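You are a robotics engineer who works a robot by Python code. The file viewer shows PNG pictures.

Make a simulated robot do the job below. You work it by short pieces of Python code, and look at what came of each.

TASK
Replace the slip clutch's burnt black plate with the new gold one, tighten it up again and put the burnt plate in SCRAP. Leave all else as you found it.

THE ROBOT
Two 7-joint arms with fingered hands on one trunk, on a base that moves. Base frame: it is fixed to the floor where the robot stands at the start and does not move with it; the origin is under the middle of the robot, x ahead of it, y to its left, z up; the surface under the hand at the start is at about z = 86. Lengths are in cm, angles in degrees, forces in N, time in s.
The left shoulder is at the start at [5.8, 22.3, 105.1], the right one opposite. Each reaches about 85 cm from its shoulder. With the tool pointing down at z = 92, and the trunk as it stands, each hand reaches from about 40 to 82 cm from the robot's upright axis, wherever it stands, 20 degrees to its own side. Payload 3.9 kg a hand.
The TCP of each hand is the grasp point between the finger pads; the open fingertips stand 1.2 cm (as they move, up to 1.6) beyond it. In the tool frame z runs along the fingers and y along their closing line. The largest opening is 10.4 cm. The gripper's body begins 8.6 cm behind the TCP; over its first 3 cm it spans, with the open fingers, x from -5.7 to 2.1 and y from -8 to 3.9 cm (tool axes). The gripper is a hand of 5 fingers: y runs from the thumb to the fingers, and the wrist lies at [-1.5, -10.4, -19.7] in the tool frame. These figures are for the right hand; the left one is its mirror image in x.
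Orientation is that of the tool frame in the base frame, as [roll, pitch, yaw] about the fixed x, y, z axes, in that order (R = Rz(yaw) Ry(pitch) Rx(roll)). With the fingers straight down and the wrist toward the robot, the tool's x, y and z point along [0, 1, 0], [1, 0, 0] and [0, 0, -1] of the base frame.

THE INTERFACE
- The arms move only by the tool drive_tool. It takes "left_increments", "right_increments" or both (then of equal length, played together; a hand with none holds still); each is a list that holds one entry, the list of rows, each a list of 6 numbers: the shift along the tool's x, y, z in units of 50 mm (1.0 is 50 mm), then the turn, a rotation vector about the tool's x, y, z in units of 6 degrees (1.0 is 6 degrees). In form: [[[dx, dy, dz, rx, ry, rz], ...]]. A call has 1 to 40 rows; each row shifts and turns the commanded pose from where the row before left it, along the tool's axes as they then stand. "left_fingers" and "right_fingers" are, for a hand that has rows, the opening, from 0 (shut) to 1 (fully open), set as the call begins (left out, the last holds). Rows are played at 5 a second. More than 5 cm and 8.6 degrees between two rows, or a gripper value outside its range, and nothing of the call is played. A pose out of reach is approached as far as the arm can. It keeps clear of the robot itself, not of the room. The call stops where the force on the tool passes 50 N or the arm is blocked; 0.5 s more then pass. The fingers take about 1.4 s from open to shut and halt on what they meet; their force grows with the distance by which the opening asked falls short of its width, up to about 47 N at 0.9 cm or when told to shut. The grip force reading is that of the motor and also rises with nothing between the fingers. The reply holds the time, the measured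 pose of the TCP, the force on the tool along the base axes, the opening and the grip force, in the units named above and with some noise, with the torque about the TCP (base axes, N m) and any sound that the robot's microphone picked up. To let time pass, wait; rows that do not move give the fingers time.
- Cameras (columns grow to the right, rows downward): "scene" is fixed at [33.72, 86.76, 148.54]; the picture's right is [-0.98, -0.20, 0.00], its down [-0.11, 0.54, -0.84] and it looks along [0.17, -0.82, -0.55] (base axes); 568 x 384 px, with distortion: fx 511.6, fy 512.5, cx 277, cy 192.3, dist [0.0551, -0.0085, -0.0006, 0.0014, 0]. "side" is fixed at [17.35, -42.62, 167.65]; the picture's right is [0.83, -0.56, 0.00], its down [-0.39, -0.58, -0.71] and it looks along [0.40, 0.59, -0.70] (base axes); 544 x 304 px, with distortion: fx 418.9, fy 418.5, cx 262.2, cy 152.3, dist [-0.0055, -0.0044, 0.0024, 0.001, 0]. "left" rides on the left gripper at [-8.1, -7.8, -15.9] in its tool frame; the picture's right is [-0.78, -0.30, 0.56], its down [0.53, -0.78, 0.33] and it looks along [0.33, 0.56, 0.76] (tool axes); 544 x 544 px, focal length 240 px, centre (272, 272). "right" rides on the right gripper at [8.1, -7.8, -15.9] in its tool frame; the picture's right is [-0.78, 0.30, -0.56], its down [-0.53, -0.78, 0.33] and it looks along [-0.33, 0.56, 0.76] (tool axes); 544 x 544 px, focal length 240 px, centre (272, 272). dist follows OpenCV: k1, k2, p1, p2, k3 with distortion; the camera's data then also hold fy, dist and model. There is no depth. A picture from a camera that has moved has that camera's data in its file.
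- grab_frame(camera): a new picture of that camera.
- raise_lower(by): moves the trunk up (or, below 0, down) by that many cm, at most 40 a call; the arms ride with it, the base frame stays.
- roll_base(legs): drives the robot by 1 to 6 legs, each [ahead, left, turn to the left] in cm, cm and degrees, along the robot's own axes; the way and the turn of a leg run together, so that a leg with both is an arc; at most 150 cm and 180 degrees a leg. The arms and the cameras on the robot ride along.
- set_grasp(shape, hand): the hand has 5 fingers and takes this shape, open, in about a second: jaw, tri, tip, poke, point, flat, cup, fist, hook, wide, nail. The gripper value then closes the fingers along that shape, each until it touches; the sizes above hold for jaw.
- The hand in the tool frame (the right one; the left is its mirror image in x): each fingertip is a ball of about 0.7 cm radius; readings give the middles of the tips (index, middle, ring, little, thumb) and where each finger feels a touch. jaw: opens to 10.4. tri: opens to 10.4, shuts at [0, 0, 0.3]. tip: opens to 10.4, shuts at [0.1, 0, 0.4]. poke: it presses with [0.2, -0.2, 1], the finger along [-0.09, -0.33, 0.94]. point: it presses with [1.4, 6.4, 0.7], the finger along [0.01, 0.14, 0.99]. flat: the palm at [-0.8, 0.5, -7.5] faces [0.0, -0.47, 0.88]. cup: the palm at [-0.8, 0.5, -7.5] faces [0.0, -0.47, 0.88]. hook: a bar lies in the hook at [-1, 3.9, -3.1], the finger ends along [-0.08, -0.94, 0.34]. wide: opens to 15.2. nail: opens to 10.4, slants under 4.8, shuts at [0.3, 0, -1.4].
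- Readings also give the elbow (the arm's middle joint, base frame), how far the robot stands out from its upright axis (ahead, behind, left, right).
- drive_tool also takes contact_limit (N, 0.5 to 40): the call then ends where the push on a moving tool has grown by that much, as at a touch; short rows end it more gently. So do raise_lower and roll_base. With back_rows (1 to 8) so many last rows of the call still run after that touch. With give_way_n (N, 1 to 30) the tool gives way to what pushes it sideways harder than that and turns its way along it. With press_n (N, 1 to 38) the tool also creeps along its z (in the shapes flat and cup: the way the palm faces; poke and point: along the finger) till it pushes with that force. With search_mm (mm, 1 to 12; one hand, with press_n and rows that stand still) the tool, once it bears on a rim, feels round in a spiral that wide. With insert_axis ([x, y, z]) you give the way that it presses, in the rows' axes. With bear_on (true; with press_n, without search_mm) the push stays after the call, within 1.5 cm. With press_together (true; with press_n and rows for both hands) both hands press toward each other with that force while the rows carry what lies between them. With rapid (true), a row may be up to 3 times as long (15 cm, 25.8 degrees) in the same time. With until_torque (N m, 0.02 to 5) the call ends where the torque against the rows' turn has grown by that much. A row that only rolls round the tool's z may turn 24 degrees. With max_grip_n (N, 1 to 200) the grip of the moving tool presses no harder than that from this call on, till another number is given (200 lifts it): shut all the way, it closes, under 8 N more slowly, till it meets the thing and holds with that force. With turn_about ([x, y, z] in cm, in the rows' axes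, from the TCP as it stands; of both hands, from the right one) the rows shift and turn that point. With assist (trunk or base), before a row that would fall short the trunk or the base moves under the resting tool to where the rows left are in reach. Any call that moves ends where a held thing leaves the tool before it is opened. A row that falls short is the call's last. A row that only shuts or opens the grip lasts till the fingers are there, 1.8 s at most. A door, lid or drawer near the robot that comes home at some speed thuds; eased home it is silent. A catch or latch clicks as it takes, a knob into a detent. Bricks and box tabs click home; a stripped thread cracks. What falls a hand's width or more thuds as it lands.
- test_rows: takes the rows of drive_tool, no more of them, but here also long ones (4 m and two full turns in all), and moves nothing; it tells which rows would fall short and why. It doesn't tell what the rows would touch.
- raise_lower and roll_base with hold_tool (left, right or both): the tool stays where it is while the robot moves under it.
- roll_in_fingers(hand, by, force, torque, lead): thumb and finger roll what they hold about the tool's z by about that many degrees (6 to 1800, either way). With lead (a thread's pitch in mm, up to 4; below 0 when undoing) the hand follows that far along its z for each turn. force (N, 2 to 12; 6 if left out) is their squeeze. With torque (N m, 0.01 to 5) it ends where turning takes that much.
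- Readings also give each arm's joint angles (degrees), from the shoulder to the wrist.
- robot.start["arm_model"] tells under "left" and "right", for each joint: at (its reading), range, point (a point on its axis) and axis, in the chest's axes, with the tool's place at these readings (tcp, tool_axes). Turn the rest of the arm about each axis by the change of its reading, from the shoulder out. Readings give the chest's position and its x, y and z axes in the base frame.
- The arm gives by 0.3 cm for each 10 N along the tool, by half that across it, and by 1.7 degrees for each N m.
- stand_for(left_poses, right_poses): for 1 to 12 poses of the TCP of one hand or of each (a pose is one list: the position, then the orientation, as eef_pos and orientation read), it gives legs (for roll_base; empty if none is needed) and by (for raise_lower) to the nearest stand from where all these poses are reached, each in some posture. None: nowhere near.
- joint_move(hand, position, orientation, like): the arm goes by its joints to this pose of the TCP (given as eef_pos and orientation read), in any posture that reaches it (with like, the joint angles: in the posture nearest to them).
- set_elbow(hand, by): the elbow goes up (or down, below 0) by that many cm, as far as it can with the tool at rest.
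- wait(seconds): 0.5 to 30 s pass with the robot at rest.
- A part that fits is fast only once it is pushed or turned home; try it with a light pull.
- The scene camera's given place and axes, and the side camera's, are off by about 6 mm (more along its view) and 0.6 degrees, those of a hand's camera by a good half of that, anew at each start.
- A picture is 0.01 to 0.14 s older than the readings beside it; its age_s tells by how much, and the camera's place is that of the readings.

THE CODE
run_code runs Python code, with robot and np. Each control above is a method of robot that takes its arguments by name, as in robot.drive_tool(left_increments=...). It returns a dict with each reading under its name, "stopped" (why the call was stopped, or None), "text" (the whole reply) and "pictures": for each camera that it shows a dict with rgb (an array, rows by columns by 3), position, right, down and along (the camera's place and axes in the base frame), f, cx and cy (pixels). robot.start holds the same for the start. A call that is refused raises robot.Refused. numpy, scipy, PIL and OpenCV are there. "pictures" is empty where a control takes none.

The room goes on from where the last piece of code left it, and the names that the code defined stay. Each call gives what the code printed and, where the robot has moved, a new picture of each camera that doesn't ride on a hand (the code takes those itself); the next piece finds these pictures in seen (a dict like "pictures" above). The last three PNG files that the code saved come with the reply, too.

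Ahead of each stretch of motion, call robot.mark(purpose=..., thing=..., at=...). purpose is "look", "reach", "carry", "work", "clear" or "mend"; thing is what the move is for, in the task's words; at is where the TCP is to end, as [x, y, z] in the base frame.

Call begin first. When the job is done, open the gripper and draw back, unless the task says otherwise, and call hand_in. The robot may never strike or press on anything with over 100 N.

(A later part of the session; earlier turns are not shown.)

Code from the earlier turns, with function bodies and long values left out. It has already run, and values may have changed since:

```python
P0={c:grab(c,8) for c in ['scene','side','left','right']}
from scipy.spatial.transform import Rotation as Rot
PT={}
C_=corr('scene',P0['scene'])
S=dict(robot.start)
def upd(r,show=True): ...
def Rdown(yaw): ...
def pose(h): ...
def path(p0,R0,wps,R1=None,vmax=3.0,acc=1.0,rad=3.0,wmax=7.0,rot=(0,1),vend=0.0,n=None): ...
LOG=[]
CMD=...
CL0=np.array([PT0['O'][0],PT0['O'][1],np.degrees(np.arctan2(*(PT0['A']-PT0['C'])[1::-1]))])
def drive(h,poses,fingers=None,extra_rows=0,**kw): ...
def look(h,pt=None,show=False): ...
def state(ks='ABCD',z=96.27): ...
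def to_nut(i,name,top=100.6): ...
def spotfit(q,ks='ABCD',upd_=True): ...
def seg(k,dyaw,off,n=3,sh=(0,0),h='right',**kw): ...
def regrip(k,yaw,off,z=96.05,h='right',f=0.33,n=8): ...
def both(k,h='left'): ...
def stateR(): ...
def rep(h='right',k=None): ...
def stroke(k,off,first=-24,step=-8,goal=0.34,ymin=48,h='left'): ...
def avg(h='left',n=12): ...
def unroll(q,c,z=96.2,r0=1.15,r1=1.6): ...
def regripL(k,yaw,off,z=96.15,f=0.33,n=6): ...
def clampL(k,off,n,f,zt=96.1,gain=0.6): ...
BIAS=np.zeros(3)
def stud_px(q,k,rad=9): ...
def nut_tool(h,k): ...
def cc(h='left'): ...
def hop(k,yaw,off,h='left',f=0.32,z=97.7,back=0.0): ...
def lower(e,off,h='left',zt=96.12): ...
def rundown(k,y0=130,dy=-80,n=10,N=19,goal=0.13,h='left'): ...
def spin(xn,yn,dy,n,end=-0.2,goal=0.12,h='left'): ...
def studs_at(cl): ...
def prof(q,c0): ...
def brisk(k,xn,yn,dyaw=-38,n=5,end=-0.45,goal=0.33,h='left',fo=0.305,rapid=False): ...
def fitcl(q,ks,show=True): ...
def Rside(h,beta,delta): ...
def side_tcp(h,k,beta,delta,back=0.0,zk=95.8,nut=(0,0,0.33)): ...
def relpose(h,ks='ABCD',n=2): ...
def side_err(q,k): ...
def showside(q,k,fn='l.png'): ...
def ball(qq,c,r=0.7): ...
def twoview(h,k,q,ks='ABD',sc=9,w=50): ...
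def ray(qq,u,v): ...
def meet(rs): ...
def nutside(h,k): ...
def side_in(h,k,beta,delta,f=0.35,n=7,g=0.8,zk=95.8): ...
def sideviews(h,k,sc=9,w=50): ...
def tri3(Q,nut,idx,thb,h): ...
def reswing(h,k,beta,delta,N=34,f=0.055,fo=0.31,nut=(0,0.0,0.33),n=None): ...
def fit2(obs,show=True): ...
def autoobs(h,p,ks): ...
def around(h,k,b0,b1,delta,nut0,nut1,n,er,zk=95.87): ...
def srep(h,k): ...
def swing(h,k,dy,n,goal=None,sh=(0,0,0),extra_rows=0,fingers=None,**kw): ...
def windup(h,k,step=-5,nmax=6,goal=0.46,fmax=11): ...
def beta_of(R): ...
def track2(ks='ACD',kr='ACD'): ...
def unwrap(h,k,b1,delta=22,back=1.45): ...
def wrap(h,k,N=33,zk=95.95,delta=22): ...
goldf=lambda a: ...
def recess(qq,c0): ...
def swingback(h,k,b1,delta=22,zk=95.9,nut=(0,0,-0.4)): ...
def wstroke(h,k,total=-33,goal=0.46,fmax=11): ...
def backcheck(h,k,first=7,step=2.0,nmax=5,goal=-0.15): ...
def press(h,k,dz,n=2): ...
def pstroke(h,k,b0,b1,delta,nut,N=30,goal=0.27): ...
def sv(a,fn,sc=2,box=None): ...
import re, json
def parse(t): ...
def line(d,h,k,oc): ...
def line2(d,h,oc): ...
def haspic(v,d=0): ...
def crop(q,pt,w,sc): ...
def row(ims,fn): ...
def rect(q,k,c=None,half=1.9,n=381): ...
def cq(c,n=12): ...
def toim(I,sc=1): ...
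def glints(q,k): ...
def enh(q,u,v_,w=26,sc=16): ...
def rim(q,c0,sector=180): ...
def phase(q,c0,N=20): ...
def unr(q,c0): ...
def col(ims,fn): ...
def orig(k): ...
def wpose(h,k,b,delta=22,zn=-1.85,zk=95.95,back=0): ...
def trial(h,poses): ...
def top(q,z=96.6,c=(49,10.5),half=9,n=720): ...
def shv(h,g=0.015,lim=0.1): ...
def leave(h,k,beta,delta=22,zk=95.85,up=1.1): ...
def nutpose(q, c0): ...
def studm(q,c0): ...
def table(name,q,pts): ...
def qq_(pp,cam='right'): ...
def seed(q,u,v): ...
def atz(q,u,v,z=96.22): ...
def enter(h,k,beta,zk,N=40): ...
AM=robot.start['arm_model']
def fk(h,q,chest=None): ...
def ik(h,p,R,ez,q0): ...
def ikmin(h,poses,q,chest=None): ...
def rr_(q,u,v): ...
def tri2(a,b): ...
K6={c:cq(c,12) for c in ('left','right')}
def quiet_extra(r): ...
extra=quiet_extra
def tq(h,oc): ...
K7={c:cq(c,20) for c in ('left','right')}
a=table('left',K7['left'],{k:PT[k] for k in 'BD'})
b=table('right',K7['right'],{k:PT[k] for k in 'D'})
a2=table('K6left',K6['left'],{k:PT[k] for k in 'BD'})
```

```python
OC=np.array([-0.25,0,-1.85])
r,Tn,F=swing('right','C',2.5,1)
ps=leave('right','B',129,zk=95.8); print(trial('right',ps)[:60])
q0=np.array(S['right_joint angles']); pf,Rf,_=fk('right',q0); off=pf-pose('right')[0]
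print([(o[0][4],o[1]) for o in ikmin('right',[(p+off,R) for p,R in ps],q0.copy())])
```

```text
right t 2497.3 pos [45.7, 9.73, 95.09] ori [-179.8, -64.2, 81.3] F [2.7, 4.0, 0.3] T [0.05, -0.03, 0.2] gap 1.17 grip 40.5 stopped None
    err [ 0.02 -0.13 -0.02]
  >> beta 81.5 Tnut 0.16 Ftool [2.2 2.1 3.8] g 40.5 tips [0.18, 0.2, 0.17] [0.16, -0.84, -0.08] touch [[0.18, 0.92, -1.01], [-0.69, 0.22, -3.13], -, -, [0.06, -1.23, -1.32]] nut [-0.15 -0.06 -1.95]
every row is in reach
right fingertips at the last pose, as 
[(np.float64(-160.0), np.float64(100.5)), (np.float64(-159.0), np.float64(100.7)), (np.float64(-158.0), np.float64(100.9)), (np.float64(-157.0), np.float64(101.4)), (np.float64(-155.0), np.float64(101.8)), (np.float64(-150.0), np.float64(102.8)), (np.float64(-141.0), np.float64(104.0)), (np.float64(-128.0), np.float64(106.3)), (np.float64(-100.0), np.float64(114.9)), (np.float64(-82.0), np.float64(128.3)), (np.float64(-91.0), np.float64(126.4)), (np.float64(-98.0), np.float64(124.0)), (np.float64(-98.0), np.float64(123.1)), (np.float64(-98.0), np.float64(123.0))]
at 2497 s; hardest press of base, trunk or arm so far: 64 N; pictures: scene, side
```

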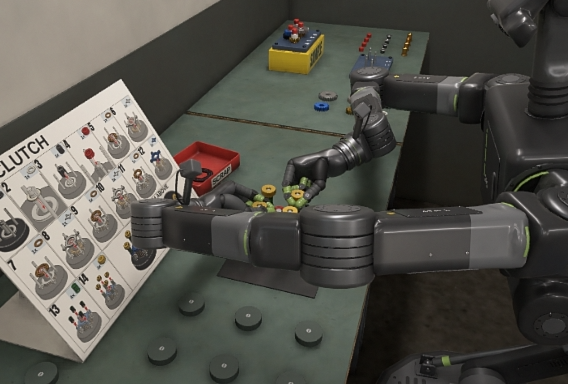

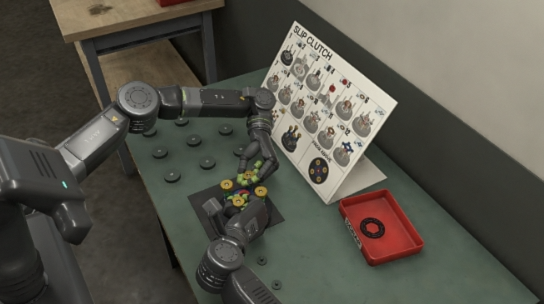

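```python
def leave2(h,k,beta,bmid,delta=22,zk=95.75,up=1.1):
    p0,R0=CMD[h]; z=R0[:,2]; er=pose(h)[0]-p0; b0=beta_of(R0); c=p0+R0@OC
    ps=[(p0-z*1.0,R0),(p0-z*1.5,R0)]; m=max(2,int(np.ceil(abs((bmid-b0+180)%360-180)/6.8)))
    for f in np.arange(1,m+1)/m:
        R=Rside(h,b0+((bmid-b0+180)%360-180)*f,delta); ps.append((c-R@(OC+[0,0,1.5+2.0*f])+[0,0,0.3*f],R))
    pm,Rm=ps[-1]; t,R1=side_tcp(h,k,beta,delta,zk=zk,nut=(0,0,1.9)); t=t-0.6*er+[0,0,0.3]
    a=pm-Rm[:,2]*1.1+[0,0,up-0.3]; b=t-R1[:,2]*1.0+[0,0,up-0.3]
    return ps+path(pm,Rm,[a,b,t],R1,vmax=1.6,acc=1.0,rad=1.5,rot=(0.0,0.9))
OC=np.array([0.25,0,-1.9])
ps=leave2('left','D',-99,-128); print(trial('left',ps)[:60]); print(np.round([p[0] for p in ps],1).tolist())
robot.mark(purpose='reach',thing='slip clutch nut D',at=[float(x) for x in np.round(ps[-1][0],1)])
r=drive('left',ps,0.3); print('right F',S['right_force'])
if not r['stopped']:
    OC=np.array([-0.25,0,-1.85]); ps=leave('right','B',129,zk=95.8); print(trial('right',ps)[:60])
    robot.mark(purpose='reach',thing='slip clutch nut B',at=[float(x) for x in np.round(ps[-1][0],1)])
    r=drive('right',ps,0.3); print(S['right_elbow'],S['right_joint angles'])
K8={c:cq(c,16) for c in ('left','right')}
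track2('ABCD','ABCD'); print(np.round(nutside('right','B'),2),np.round(nutside('left','D'),2))
a=table('left',K8['left'],{k:PT[k] for k in 'ABCD'}); b=table('right',K8['right'],{k:PT[k] for k in 'ABCD'})
row([crop(K8['left'],[48.4,10.5,94],75,6),crop(K8['right'],[48.4,10.5,94],75,6)],'b.png')
```

```text
every row is in reach
left fingertips at the last pose, as n
[[50.6, 13.1, 95.3], [51.0, 13.3, 95.5], [51.3, 13.4, 95.7], [51.6, 13.5, 95.9], [51.8, 13.7, 96.0], [52.0, 13.9, 96.2], [52.2, 14.2, 96.4], [52.3, 14.5, 96.6], [52.5, 15.0, 97.3], [51.3, 15.6, 97.8], [49.9, 15.8, 97.8], [48.4, 16.0, 97.8], [46.9, 16.1, 97.7], [46.2, 15.7, 97.0], [46.1, 15.4, 96.6]]
left t 2500.7 pos [45.96, 15.13, 96.92] ori [-179.1, 67.6, 81.1] F [-0.5, 0.1, -0.4] T [0.0, -0.03, 0.0] gap 3.28 grip 0.1 stopped None
    err [-0.15 -0.27  0.31]
right F [4.1, 4.1, 0.1]
every row is in reach
right fingertips at the last pose, as 
right t 2505.0 pos [51.99, 5.85, 96.91] ori [179.6, -68.1, 129.3] F [-0.1, -0.2, -0.1] T [-0.02, -0.01, -0.01] gap 2.97 grip 0.1 stopped None
    err [-0.13 -0.24  0.13]
[34.66, -31.42, 118.15] [126.1, 18.6, -140.0, 81.8, -137.3, -46.2, -41.7]
clutch [48.36 10.47 39.69] cam [-0.17 -0.04 -0.04  0.03 -0.06 -0.    0.03  0.18 -0.07 -0.07 -0.01 -0.01] cost 4.3
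    moved [ 0.55 -2.99  0.49]
[-0.33  0.13  2.15] [0.57 0.06 1.9 ]
left A c [51.39 12.64] r 1.30 k 1.30 cen -0.345 far -0.032 near -0.645 lat 0.05 area 0.294  d(far) 0.262  d(len) 0.128
left B c [50.84  7.09] r 1.41 k 1.61 cen -0.216 far -0.003 near -0.385 lat 0.00 area 0.167  d(far) 0.195  d(len) 0.248
left C c [45.23  7.64] r 1.37 k 1.43 cen -0.201 far 0.038 near -0.420 lat 0.00 area 0.220  d(far) 0.190  d(len) 0.225
left D c [45.78 13.28] r 1.36 k 1.07 cen -0.168 far 0.097 near -0.440 lat -0.05 area 0.260  d(far) 0.199  d(len) 0.226
right A c [51.53 13.35] r 1.41 k 1.53 cen -0.190 far 0.087 near -0.457 lat -0.02 area 0.278  d(far) 0.146  d(len) 0.154
right B c [51.    7.79] r 1.40 k 1.14 cen -0.224 far 0.055 near -0.498 lat 0.00 area 0.279  d(far) 0.223  d(len) 0.199
right C c [45.36  8.28] r 1.40 k 1.29 cen -0.207 far 0.073 near -0.480 lat 0.02 area 0.285  d(far) 0.183  d(len) 0.175
right D c [45.88 13.88] r 1.41 k 1.65 cen -0.204 far 0.063 near -0.458 lat 0.01 area 0.244  d(far) 0.149  d(len) 0.157
at 2505 s; hardest press of base, trunk or arm so far: 64 N; pictures: scene, side, b.png
```

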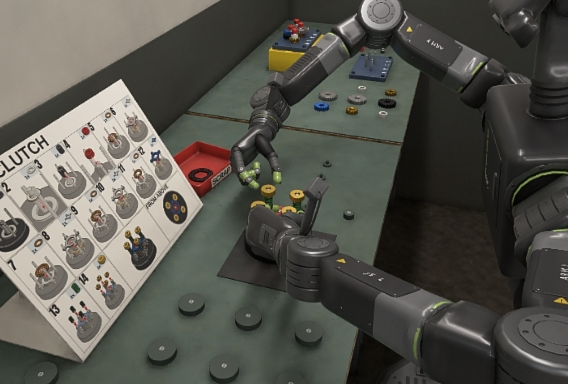

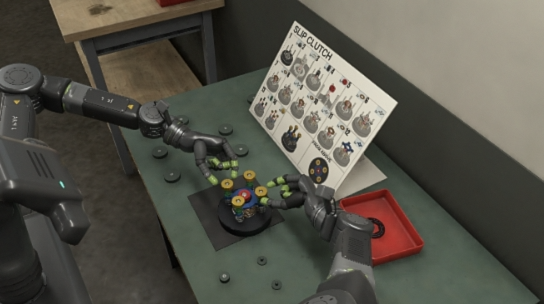

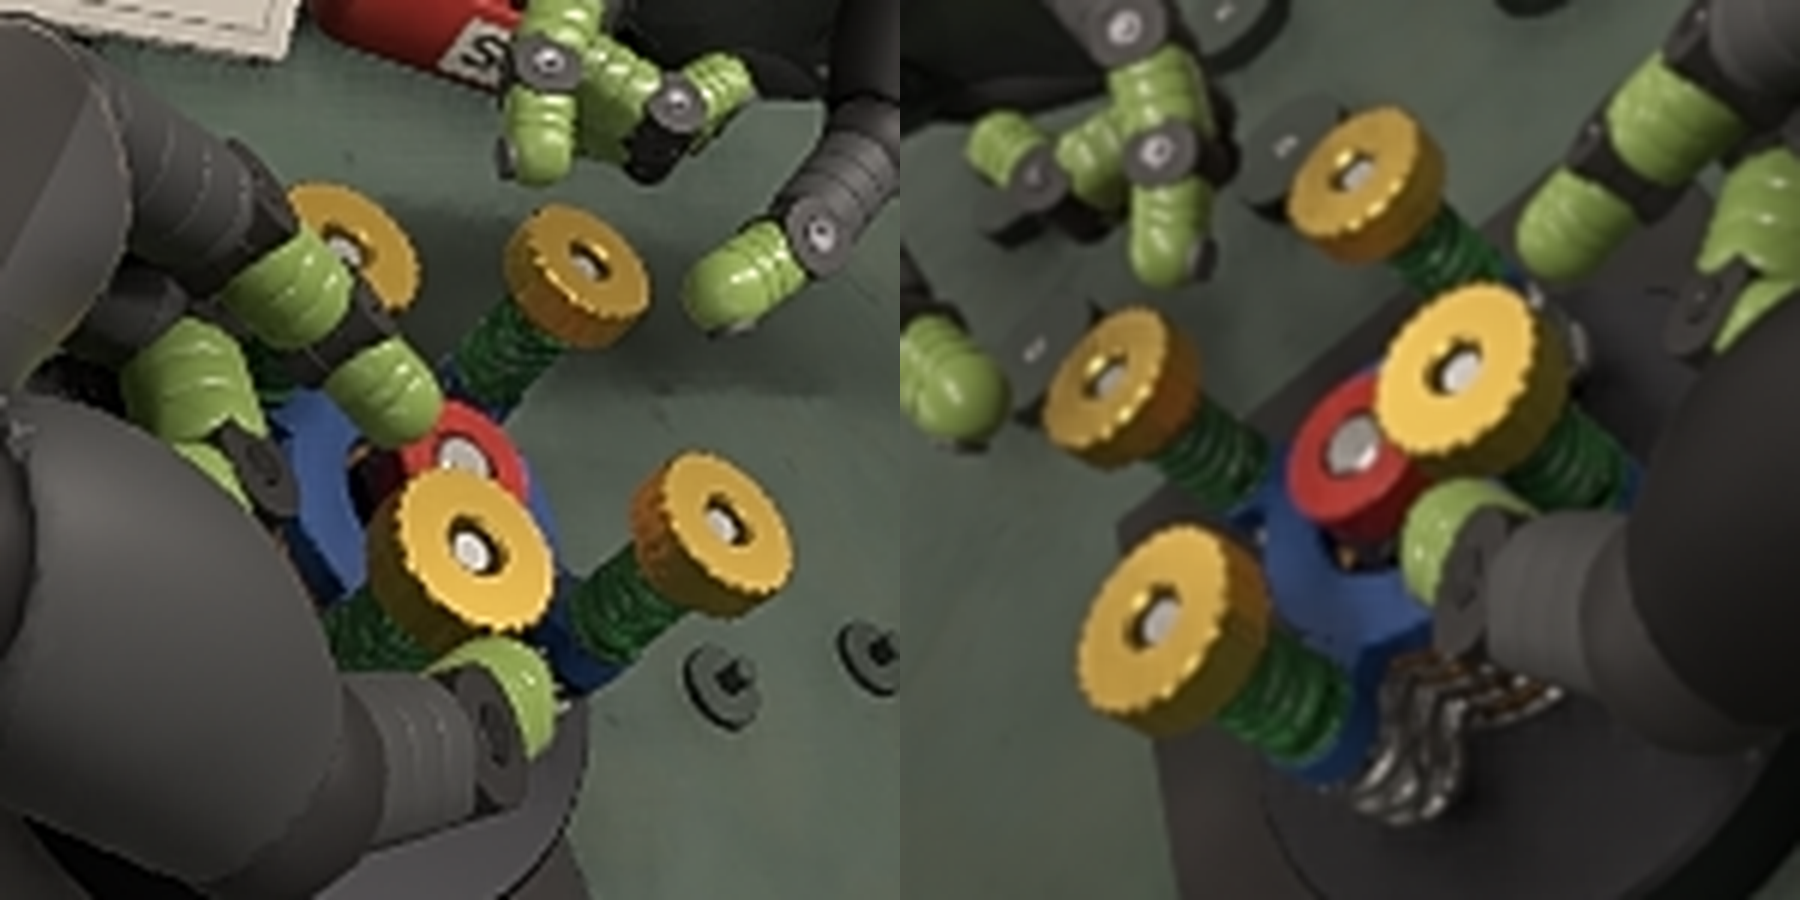

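```python
print(trial('right',[wpose('right','B',b,22,zk=95.8) for b in (129,122,115,108,101,94)])[:80])
robot.mark(purpose='reach',thing='slip clutch nut B',at=[49.9,8.9,95.3])
r=enter('right','B',129,95.8); print(np.round(nutside('right','B'),2))
if not r['stopped'] and np.linalg.norm(S['right_force'])<3:
    OC=np.array([-0.25,0,-1.9]); Tn,F=wrap('right','B',N=40,zk=95.8); print(S['right_elbow'],S['right_joint angles'])
    robot.mark(purpose='reach',thing='slip clutch nut D',at=[45.5,11.7,95.2])
    r=enter('left','D',-99,95.75); print(np.round(nutside('left','D'),2))
    if not r['stopped'] and np.linalg.norm(S['left_force'])<3:
        OC=np.array([0.25,0,-1.9]); Tn,F=wrap('left','D',N=40,zk=95.72)
print('B torque %.2f'%tq('right',(-0.25,0,-1.9)))
row([crop(cq('left',3),[48.4,10.5,95],75,6),crop(cq('right',3),[48.4,10.5,95],75,6)],'b.png')
```

```text
every row is in reach
right fingertips at the last pose, as now bent (base frame
nut [-0.33  0.13  2.15] er [-0.13 -0.24  0.13]
right t 2506.4 pos [50.67, 7.67, 95.94] ori [179.6, -68.1, 129.3] F [0.9, 0.0, 0.1] T [-0.02, 0.0, 0.02] gap 2.97 grip 0.1 stopped None
    err [-0.07 -0.25  0.2 ]
[-0.27  0.01 -0.29]
    nut before [-0.27  0.01 -0.29]
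right t 2507.7 pos [49.91, 8.58, 95.3] ori [179.6, -67.9, 129.4] F [1.6, 0.9, 0.8] T [0.03, 0.01, 0.07] gap 1.74 grip 9.9 stopped None
    err [-0.01 -0.25  0.07]
right t 2508.6 pos [49.74, 8.87, 95.28] ori [179.3, -67.8, 129.7] F [2.6, 3.2, 1.8] T [-0.07, -0.18, 0.09] gap 1.41 grip 40.3 stopped None
    err [-0.09 -0.06  0.11]
  >> beta 128.9 Tnut 0.02 Ftool [2.  4.  0.1] g 40.3 tips [0.19, 0.55, 0.0] [0.34, -0.82, -0.04] touch [[0.22, 1.37, -1.32], [-0.76, 0.69, -3.06], -, -, [0.26, -1.06, -1.43]] nut [-0.23 -0.02 -1.95]
[34.93, -30.88, 117.09] [124.3, 17.8, -136.9, 86.6, -135.2, -39.7, -45.9]
nut [0.55 0.06 1.91] er [-0.09 -0.31  0.43]
left t 2510.7 pos [45.65, 13.16, 95.53] ori [-179.1, 67.5, 81.0] F [-0.1, 0.3, 0.0] T [0.04, -0.01, 0.03] gap 3.28 grip 0.1 stopped None
    err [-0.16 -0.19  0.09]
[-0.09  0.09 -0.48]
    nut before [-0.09  0.09 -0.48]
left t 2512.0 pos [45.56, 12.05, 95.33] ori [-179.1, 67.6, 81.0] F [2.9, 2.5, 0.0] T [-0.06, 0.01, -0.11] gap 1.62 grip 10.3 stopped None
    err [-0.09  0.02  0.12]
left t 2513.0 pos [45.65, 11.85, 95.24] ori [-179.4, 67.5, 80.7] F [4.6, 1.0, -0.5] T [-0.02, -0.04, -0.16] gap 1.3 grip 40.6 stopped None
    err [ 0.02 -0.04  0.08]
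  >> beta -99.9 Tnut -0.08 Ftool [ 1.1  4.4 -1.5] g 40.6 tips [-0.3, 0.38, 0.0] [-0.15, -0.86, 0.05] touch [[-0.23, 1.3, -1.28], [0.73, 0.45, -3.18], -, -, [-0.03, -1.15, -1.38]] nut [ 0.13 -0.14 -1.78]
B torque 0.01
at 2513 s; hardest press of base, trunk or arm so far: 64 N; pictures: scene, side, b.png
```

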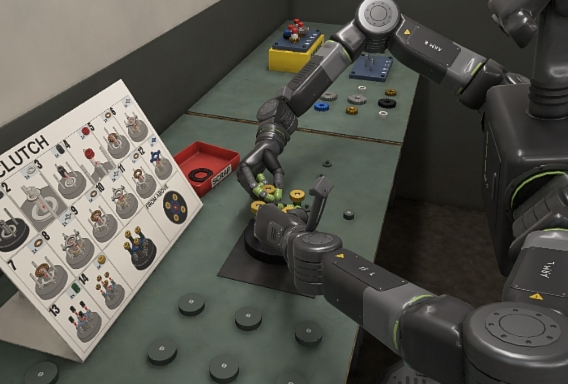

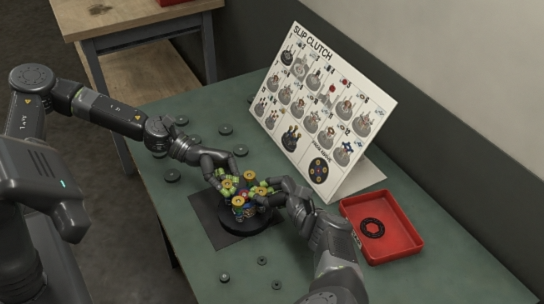

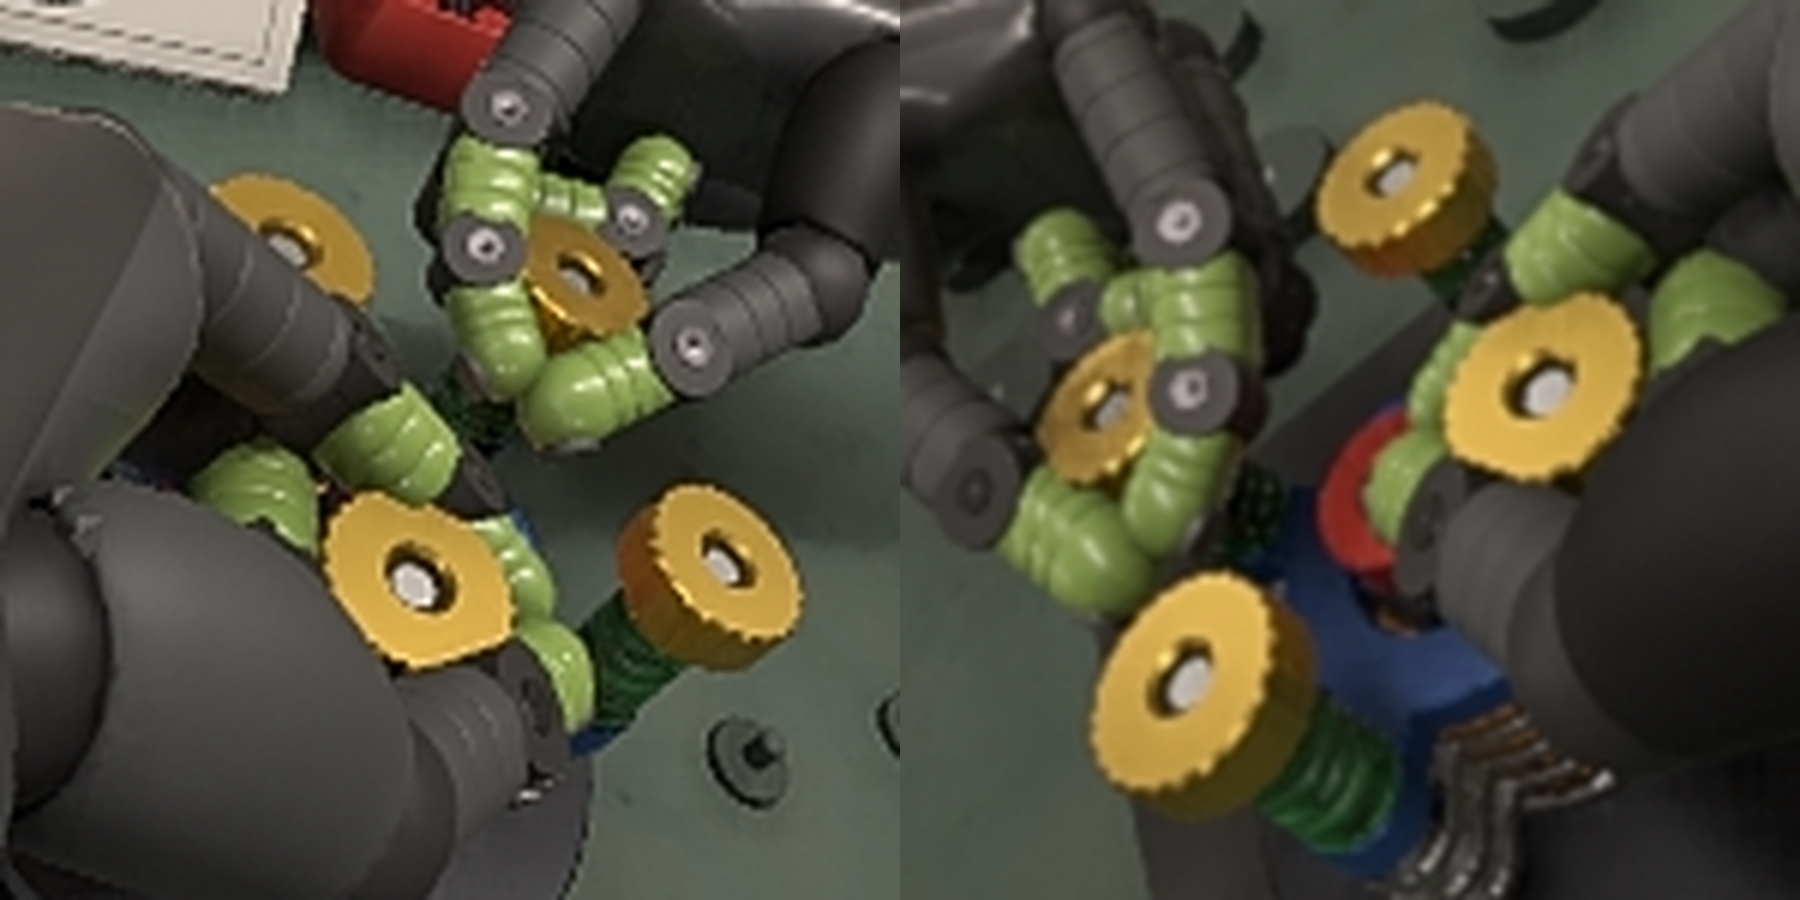

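```python
OCR=np.array([-0.25,0,-1.9]); OCL=np.array([0.25,0,-1.9])
def stroke2(h,k,bend,step=4.0,goal=0.42,other=True):
    global OC
    OC=OCR if h=='right' else OCL; Tn=tq(h,OC); sg=np.sign(bend-beta_of(CMD[h][1])); o='left' if h=='right' else 'right'; rec=[]
    while sg*(bend-beta_of(CMD[h][1]))>0.7:
        st=sg*min(step if abs(Tn)<0.15 else min(step,3.0),abs(bend-beta_of(CMD[h][1])))
        with contextlib.redirect_stdout(io.StringIO()) as buf: r,Tn,F=swing(h,k,st,1,sh=shv(h,0.018,0.12),extra_rows=1)
        print('  %s b %.1f T %.2f F %s g %.0f elbow %.0f J5 %.0f | other T %.2f'%(k,beta_of(pose(h)[1]),Tn,np.round(F,1),S[h+'_grasp_force'],S[h+'_elbow'][2],S[h+'_joint angles'][4],tq(o,OCL if o=='left' else OCR)),r['stopped'] or '',[l for l in r['text'].split('\n') if re.search('sound|crack|click|leant|reach',l)] or '')
        if r['stopped'] or abs(Tn)>goal or np.linalg.norm(F)>11 or S[h+'_elbow'][2]<97: break
    return Tn
import contextlib, io
robot.mark(purpose='work',thing='slip clutch nut B: tighten',at=[50.8,9.3,95.25])
Tn=stroke2('right','B',96,4.5)
```

```text
B b 124.6 T 0.07 F [2.  4.4 1. ] g 40 elbow 117 J5 -132 | other T -0.02  
  B b 120.5 T 0.28 F [3.6 6.  2.6] g 40 elbow 117 J5 -129 | other T -0.05  
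  B b 117.8 T 0.40 F [0.5 2.5 1.3] g 40 elbow 116 J5 -127 | other T -0.02  
  B b 114.7 T 0.48 F [0.  1.2 1.6] g 40 elbow 115 J5 -125 | other T -0.08
at 2516 s; hardest press of base, trunk or arm so far: 64 N; pictures: scene, side
```

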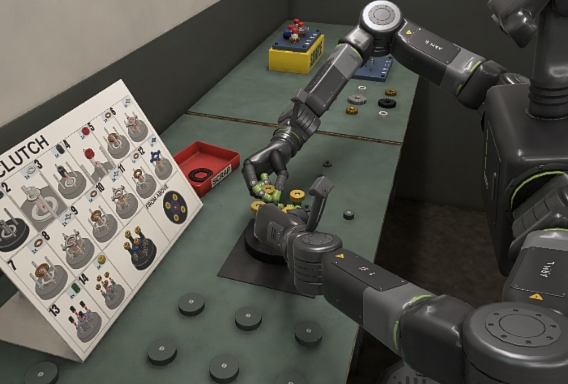

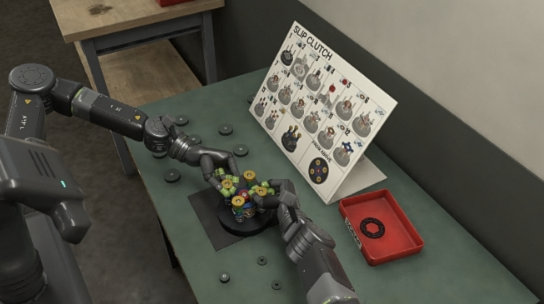

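```python
robot.mark(purpose='mend',thing='slip clutch nut D: back it off to level the plate',at=[46.4,11.7,95.2])
print(trial('left',[wpose('left','D',b,22,zk=95.72) for b in (-92,-85,-78,-72,-66)])[:80])
Tn=stroke2('left','D',-70,6)
```

```text
every row is in reach
left fingertips at the last pose, as now bent (base frame)
  D b -93.8 T -0.06 F [ 1.2  0.9 -1. ] g 40 elbow 111 J5 -4 | other T 0.49  
  D b -87.8 T -0.03 F [ 0.4  2.9 -0.5] g 40 elbow 111 J5 -3 | other T 0.46  
  D b -81.6 T -0.04 F [-0.5  0.9  0.3] g 40 elbow 110 J5 3 | other T 0.48  
  D b -75.6 T -0.05 F [ 0.5  2.2 -1.3] g 40 elbow 110 J5 5 | other T 0.47  
  D b -70.8 T -0.02 F [-0.3  1.5 -0. ] g 40 elbow 109 J5 6 | other T 0.47
at 2519 s; hardest press of base, trunk or arm so far: 64 N; pictures: scene, side
```

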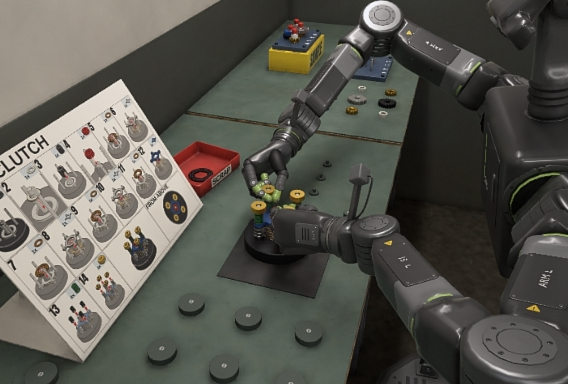

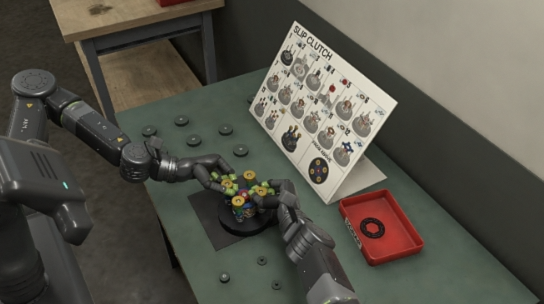

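```python
OC=OCR; r,Tn,F=swing('right','B',5,1)
robot.mark(purpose='work',thing='slip clutch nut D: tighten',at=[45.5,11.75,95.2])
Tn=stroke2('left','D',-101,7.5)
if abs(Tn)<0.15:
    OC=OCL; unwrap('left','D',-70); print(np.round(nutside('left','D'),2))
    Tn,F=wrap('left','D',N=40,zk=95.72)
    Tn=stroke2('left','D',-102,5)
```

```text
right t 2519.6 pos [50.04, 9.17, 95.17] ori [179.6, -67.7, 119.6] F [-3.1, 0.4, -0.1] T [0.08, -0.02, 0.14] gap 1.25 grip 39.9 stopped None
    err [-0.22 -0.13 -0.09]
  >> beta 119.2 Tnut 0.19 Ftool [ 0.6 -2.5  1.8] g 39.9 tips [0.3, 0.31, 0.05] [0.3, -0.89, -0.02] touch [[0.25, 0.92, -1.03], [-0.7, 0.29, -3.37], -, -, [0.2, -1.23, -1.47]] nut [-0.17 -0.1  -2.07]
  D b -78.0 T 0.07 F [ 0.8 -0.  -2.1] g 40 elbow 108 J5 11 | other T 0.21  
  D b -85.3 T 0.09 F [ 1.7  0.3 -3.1] g 40 elbow 109 J5 17 | other T 0.20  
  D b -93.1 T 0.07 F [ 0.5  1.2 -1.7] g 39 elbow 111 J5 20 | other T 0.17  
  D b -100.6 T 0.10 F [ 0.7  1.4 -0.1] g 40 elbow 113 J5 24 | other T 0.22  
  D b -101.5 T 0.06 F [ 1.5  0.2 -3. ] g 40 elbow 114 J5 24 | other T 0.18  
left t 2524.7 pos [46.15, 13.06, 96.08] ori [179.1, 67.2, 108.6] F [-0.2, 0.0, 0.2] T [-0.01, -0.01, -0.04] gap 3.22 grip 0.1 stopped None
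    err [-0.08 -0.24  0.36]
    tips [0.0, 2.3, 0.39] [0.04, -2.39, 0.28] touch [] []
[ 0.48 -0.16 -0.42]
    nut before [ 0.48 -0.16 -0.42]
left t 2526.0 pos [46.4, 12.11, 95.33] ori [179.3, 67.3, 108.9] F [2.3, 3.2, 1.0] T [-0.05, 0.01, -0.03] gap 1.58 grip 10.1 stopped None
    err [-0.02 -0.03  0.28]
left t 2526.9 pos [46.52, 11.91, 95.24] ori [179.1, 67.0, 108.6] F [4.4, 2.2, 1.0] T [0.18, 0.03, -0.09] gap 1.35 grip 40.0 stopped None
    err [ 0.05 -0.1   0.24]
  >> beta -70.4 Tnut 0.00 Ftool [-0.7  4.9 -0.9] g 40.0 tips [-0.33, 0.4, -0.03] [-0.29, -0.78, 0.1] touch [[-0.2, 1.3, -1.37], [0.77, 0.79, -2.98], -, -, [-0.19, -1.13, -1.31]] nut [ 0.18 -0.12 -1.86]
  D b -75.3 T 0.04 F [-0.   3.2 -3. ] g 40 elbow 107 J5 15 | other T 0.11  
  D b -80.3 T 0.06 F [-1.5  3.4 -0.3] g 40 elbow 107 J5 21 | other T 0.17  
  D b -85.1 T 0.12 F [-0.2  1.6 -1.8] g 40 elbow 108 J5 26 | other T 0.19  
  D b -90.2 T 0.05 F [ 1.1  2.5 -3.1] g 40 elbow 110 J5 32 | other T 0.14  
  D b -95.2 T 0.24 F [0.6 3.5 0.7] g 40 elbow 112 J5 34 | other T 0.12  
  D b -97.7 T 0.39 F [ 0.1 -1.1  0.5] g 40 elbow 113 J5 33 | other T 0.14  
  D b -100.5 T 0.60 F [ 0.1 -2.5 -0.5] g 40 elbow 114 J5 30 | other T 0.15
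at 2532 s; hardest press of base, trunk or arm so far: 64 N; pictures: scene, side
```

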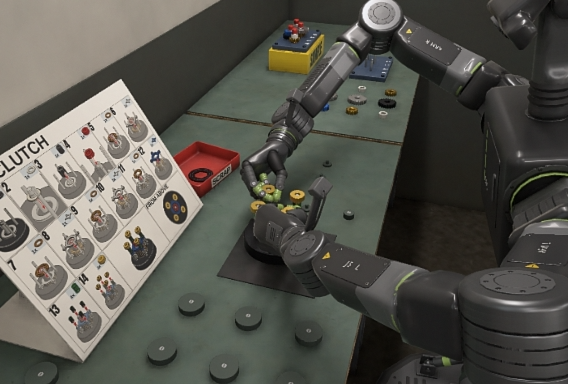

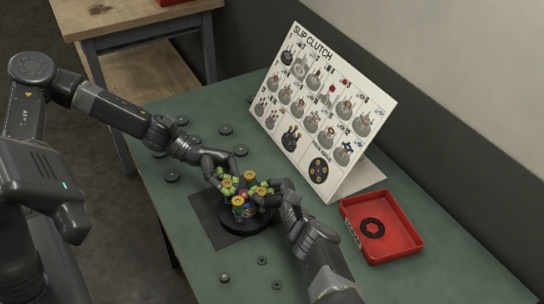

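```python
def tilt_up(h,k,yaw,ztop=98.4):
    p0,R0=CMD[h]; z=R0[:,2]; er=pose(h)[0]-p0
    ps=[(p0-z*1.0,R0),(p0-z*1.5,R0),(p0-z*2.1+[0,0,0.1],R0),(p0-z*2.9+[0,0,0.6],R0)]
    t=np.array([PT[k][0],PT[k][1],ztop])-0.5*er
    return ps+path(ps[-1][0],R0,[p0-z*3.3+[0,0,2.0],t+[0,0,0.6]-z*[0.8,0.8,0],t],Rdown(yaw),vmax=1.0,acc=0.6,rad=1.2,wmax=7.5)
OC=OCL; p0,R0=CMD['left']; c=p0+R0@OC; R_=Rot.from_euler('z',7,degrees=True).as_matrix()@R0; keep=CMD['left']; CMD['left']=(c-R_@OC,R_)
ps=tilt_up('left','D',112); CMD['left']=keep
print(len(ps),trial('left',ps+[(ps[-1][0]-[0,0,2.3],Rdown(y)) for y in (112,90,70)])[:300])
ql=np.array(S['left_joint angles']); pf,Rf,_=fk('left',ql); offl=pf-pose('left')[0]
for o in ikmin('left',[(p+offl,R) for p,R in ps],ql.copy())[::3]: print(o)
```

```text
15 left hand would fall short: row 5, 6, 7, 8, 9, 10, 11, 12, 13, 14, 15, 16, 17, 18 (row 5: joint 3, 7 at its end (1 is at the shoulder); short by 0.2 cm and 3.0 degrees; another posture of the arm reaches the last pose; with assist the robot looks for a place from which the rows are in reach)
left fi
(array([ 141.,   69., -145.,  125.,   32.,    6.,  135.]), np.float64(112.3))
(array([ 152.,   68., -155.,  124.,   30.,   11.,  139.]), np.float64(114.2))
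(array([ 171.,   47., -170.,  129.,   33.,    2.,  149.]), np.float64(125.9))
(array([ 181.,   12., -175.,  129.,   41.,    5.,  160.]), np.float64(136.3))
(array([ 186.,  -26., -179.,  124.,   45.,   20.,  175.]), np.float64(134.2))
at 2532 s; hardest press of base, trunk or arm so far: 64 N; pictures: scene, side
```

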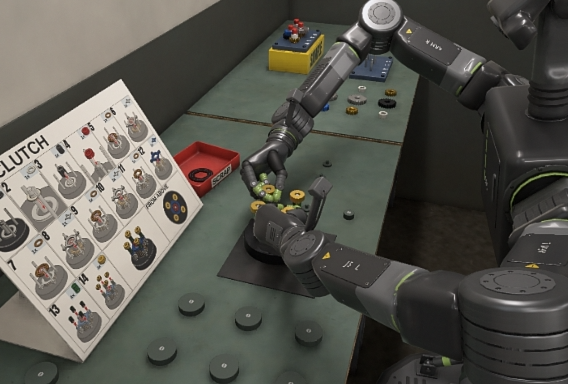

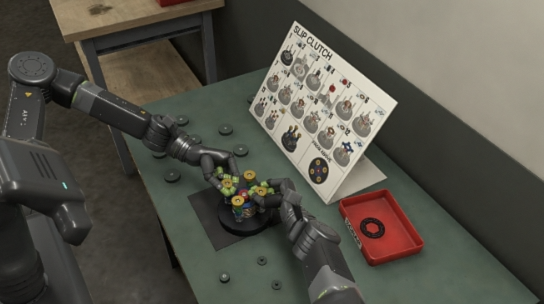

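```python
def sim_up(h,k,b,yaw,ez):
    q=np.array(S[h+'_joint angles']); pf,Rf,_=fk(h,q); off=pf-pose(h)[0]
    t,R=side_tcp(h,k,b,22,zk=95.8,nut=(0,0,-0.4))
    q=ikmin(h,[(side_tcp(h,k,bb,22,zk=95.8,nut=(0,0,-0.4))[0]+off,Rside(h,bb,22)) for bb in np.linspace(beta_of(pose(h)[1]),b,5)],q)[-1][0]
    for e in np.linspace(fk(h,q)[2][3][2],ez,5): q,_=ik(h,t+off,R,e,q)
    print(h,b,ez,'start',np.round(q))
    z=R[:,2]; tt=np.array([PT[k][0],PT[k][1],98.4])
    ps=path(t,R,[t-z*1.4+[0,0,0.6],t-z*1.8+[0,0,2.0],tt+[0,0,0.6]-z*[0.8,0.8,0],tt],Rdown(yaw),vmax=1.0,acc=0.6,rad=1.2,wmax=7.5,rot=(0.15,1))
    ps+=[(tt-[0,0,2.3],Rdown(y)) for y in (yaw,yaw-20,yaw-40)]
    for o in ikmin(h,[(p+off,R) for p,R in ps],q)[2::3]: print('   ',o[0],o[1])
sim_up('left','D',-78,112,104)
sim_up('right','B',119,110,112)
print(AM['left']['range'])
```

```text
left -78 104 start [ 93.  79. -90. 137.  31. -24. 133.]
    [101.  79. -92. 138.  46. -30. 121.] 105.1
    [115.  70. -90. 137.  65. -58. 108.] 108.4
    [124.  55. -91. 131.  75. -81. 104.] 113.4
    [129.  39. -95. 123.  80. -97. 103.] 117.7
    [125.  45. -95. 126.  75. -85.  84.] 115.4
right 119 112 start [ 116.   30. -118.   95. -162.  -20.  -26.]
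    [ 123.   29. -123.   96. -164.  -19.  -22.] 115.5
    [ 143.   17. -139.   98. -167.  -16.  -12.] 125.8
    [ 159.   -2. -150.   98. -168.  -18.   -3.] 132.3
    [ 170.  -22. -156.   96. -168.  -21.    5.] 132.8
    [ 176.  -40. -163.   94. -159.  -27.   23.] 128.7
[[-66.0, 170.0], [-23.0, 147.0], [-147.0, 147.0], [2.0, 144.0], [-164.0, 164.0], [-115.0, 115.0], [-172.0, 172.0]]
at 2532 s; hardest press of base, trunk or arm so far: 64 N; pictures: none, as the robot has not moved
```

```python
OC=OCL
robot.mark(purpose='mend',thing='slip clutch nut D: take it off its thread and start it afresh',at=[45.8,13.5,98.4])
r,Tn,F=swing('left','D',7.5,2)
unwrap('left','D',-78); print(S['left_elbow'],S['left_joint angles'])
by=104-S['left_elbow'][2]
if by<-2:
    r=upd(robot.set_elbow(hand='left',by=float(by))); LOG.append(r['text']); extra(r); print(S['left_elbow'],S['left_joint angles'],S['left_eef_pos'],S['left_force'])
t,R=CMD['left']; z=R[:,2]; tt=np.array([PT['D'][0],PT['D'][1],98.3])
ps=path(t,R,[t-z*1.4+[0,0,0.6],t-z*1.8+[0,0,2.0],tt+[0,0,0.6]-z*[0.8,0.8,0],tt],Rdown(112),vmax=1.0,acc=0.6,rad=1.2,wmax=7.5,rot=(0.15,1))
tx=trial('left',ps+[(tt-[0,0,2.3],Rdown(y)) for y in (112,92,72)]); print(tx[:200])
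if tx.startswith('every'):
    r=drive('left',ps,0.36,extra_rows=1); print(S['left_elbow'],S['left_joint angles'])
    ql=look('left',PT['D']); track2('ACD','ACD'); print(np.round(nutside('left','D'),2))
    row([crop(cq('left',3),PT['D'],75,6),crop(cq('right',3),PT['D'],75,6)],'b.png')
```

```text
left t 2532.6 pos [45.75, 11.76, 95.28] ori [-179.8, 67.4, 86.3] F [-1.4, 0.8, 0.6] T [0.04, -0.06, 0.04] gap 1.23 grip 40.0 stopped None
    err [-0.23 -0.27  0.24]
  >> beta -93.9 Tnut 0.01 Ftool [-0.3 -1.5 -0.9] g 40.0 tips [-0.32, 0.28, 0.01] [-0.27, -0.78, 0.06] touch [[-0.37, 1.32, -1.68], [0.72, 0.38, -3.33], -, -, [-0.27, -1.17, -1.37]] nut [ 0.21 -0.06 -1.85]
left t 2534.1 pos [46.11, 13.1, 95.81] ori [-179.9, 67.3, 101.7] F [0.1, 0.4, 0.7] T [0.01, 0.06, 0.02] gap 3.13 grip 0.2 stopped None
    err [-0.09 -0.28  0.23]
    tips [0.04, 2.32, 0.39] [-0.04, -2.37, 0.28] touch [] []
[15.07, 53.78, 107.14] [120.3, 76.5, -119.0, 136.5, 22.4, -20.9, 144.9]
[14.85, 54.0, 105.06] [99.8, 77.9, -97.2, 136.3, 31.5, -23.1, 133.2] [46.12, 13.09, 95.79] [0.3, 1.2, -0.3]
every row is in reach
left fingertips at the last pose, as now bent (base frame): [[47.9, 12.6, 95.8], [45.6, 14.3, 100.9], [45.8, 15.9, 101.7], [46.1, 16.9, 102.4], [43.4, 14.1, 95.9]]
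left t 2538.2 pos [45.76, 13.22, 98.46] ori [-180.0, -0.9, 111.4] F [-0.5, -0.3, -0.9] T [0.01, -0.01, -0.02] gap 3.59 grip 0.0 stopped None
    err [-0.05 -0.33  0.16]
[28.81, 40.1, 119.9] [133.4, 36.1, -100.2, 121.2, 82.3, -94.4, 102.4]
    seen tool [45.8  13.11 98.59] [179.9  -1.  111.2] marks ['pn1'] ('target in tool', [0.36, 0.16, 2.5])
clutch [48.4  10.72 37.7 ] cam [-0.15 -0.02 -0.01  0.01 -0.07 -0.01  0.03  0.03 -0.09 -0.01  0.01  0.  ] cost 2.5
    moved [ 0.59 -2.74 -1.5 ]
[0.51 0.43 2.67]
at 2538 s; hardest press of base, trunk or arm so far: 64 N; pictures: scene, side, b.png
```

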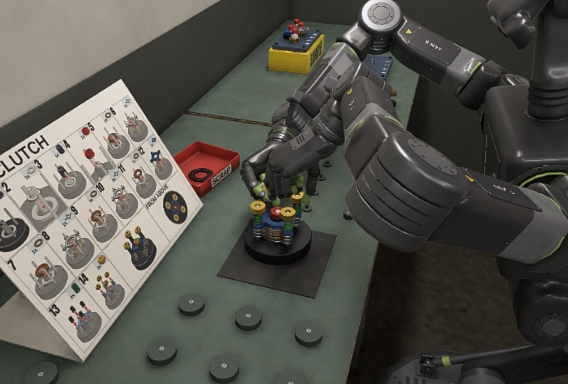

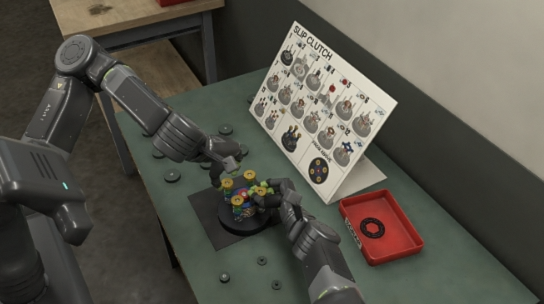

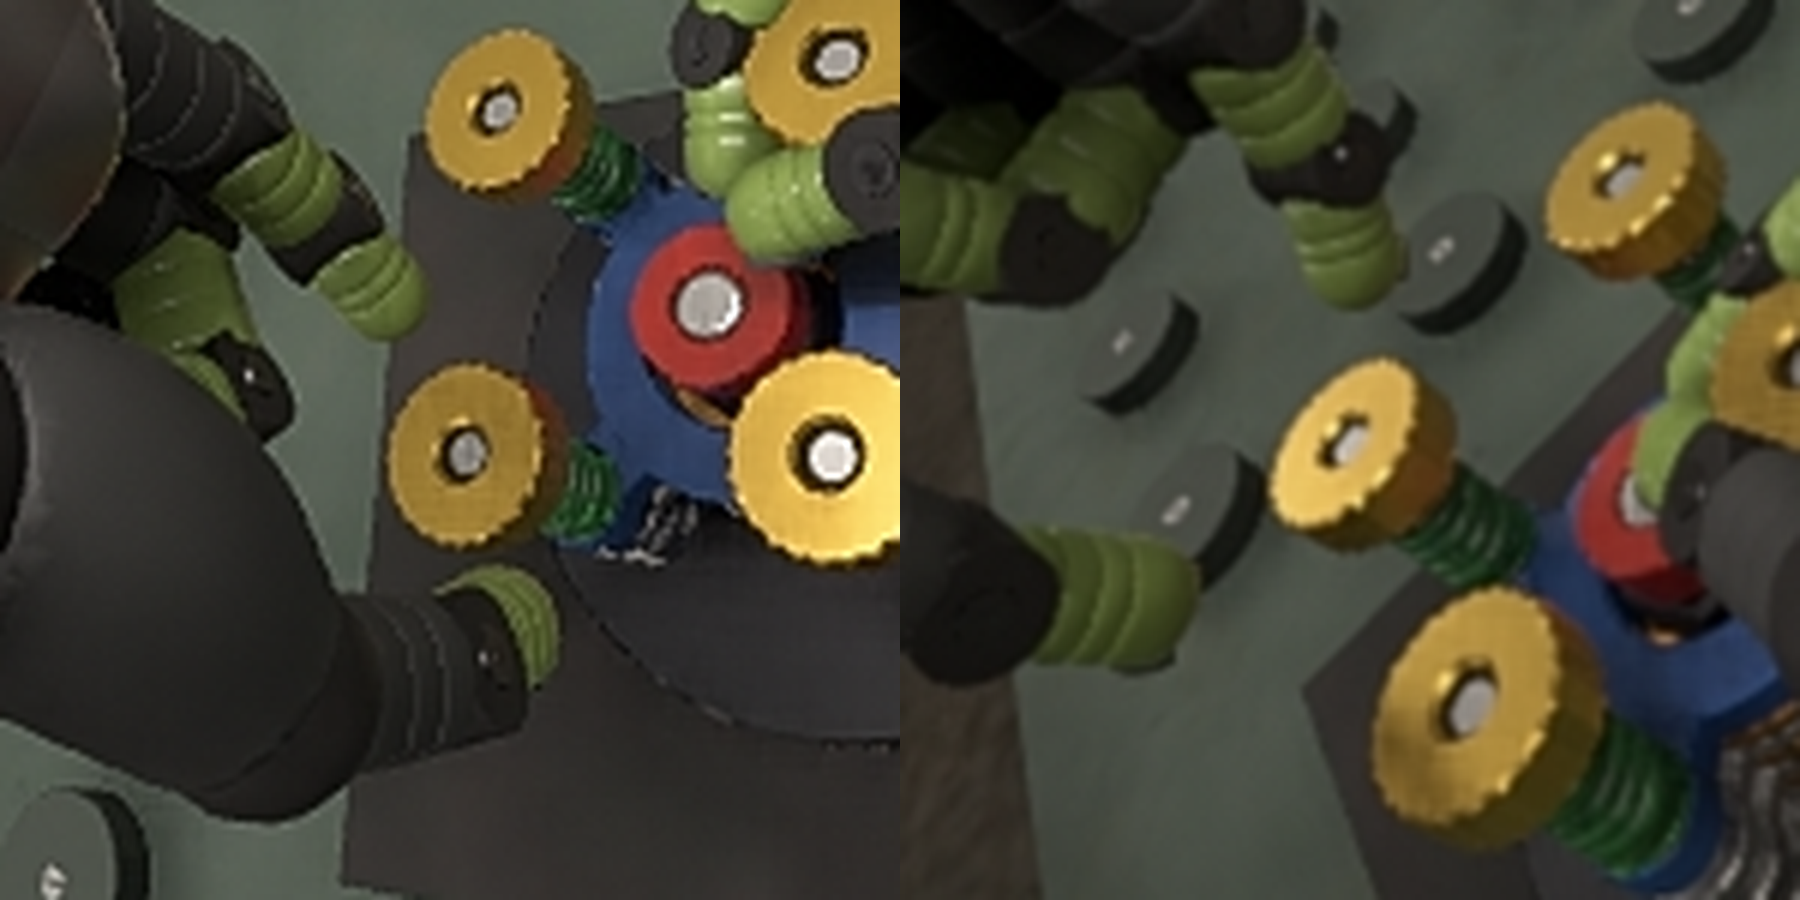

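```python
K9={c:cq(c,16) for c in ('left','right')}; Ks=cq('scene',24)
row([crop(Ks,[48.4,10.7,92],36,13),crop(qq_(P0['scene'],'scene') if False else C_,[CL0[0],CL0[1],92],36,13)],'a.png')
a=table('left',K9['left'],{k:PT[k] for k in 'ACD'}); b=table('right',K9['right'],{k:PT[k] for k in 'ACD'})
def nut_in(h,q,k,z=96.22):
    p,R=pose(h); c=nutpose(q,PT[k])[0]; return R.T@(np.r_[c,z]-p)
print(np.round(nut_in('left',K9['left'],'D'),2),np.round(nut_in('left',K9['right'],'D'),2),np.round(nutside('left','D'),2), BIAS)
```

```text
left A c [51.46 12.93] r 1.37 k 0.82 cen -0.082 far 0.183 near -0.352 lat -0.01 area 0.251  d(far) 0.155  d(len) 0.300
left C c [45.18  8.11] r 1.35 k 0.39 cen -0.043 far 0.235 near -0.325 lat -0.01 area 0.288  d(far) 0.191  d(len) 0.559
left D c [45.91 13.63] r 1.37 k 0.68 cen -0.053 far 0.220 near -0.323 lat 0.01 area 0.266  d(far) 0.132  d(len) 0.348
right A c [51.57 13.26] r 1.41 k 1.49 cen -0.180 far 0.078 near -0.432 lat -0.01 area 0.252  d(far) 0.156  d(len) 0.182
right C c [45.31  8.42] r 1.38 k 1.11 cen -0.166 far 0.107 near -0.450 lat 0.03 area 0.281  d(far) 0.183  d(len) 0.200
right D c [45.98 14.04] r 1.39 k 1.55 cen -0.233 far 0.020 near -0.480 lat -0.02 area 0.257  d(far) 0.187  d(len) 0.180
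[0.29 0.29 2.24] [0.65 0.5  2.25] [0.51 0.43 2.67] [0. 0. 0.]
at 2538 s; hardest press of base, trunk or arm so far: 64 N; pictures: a.png
```

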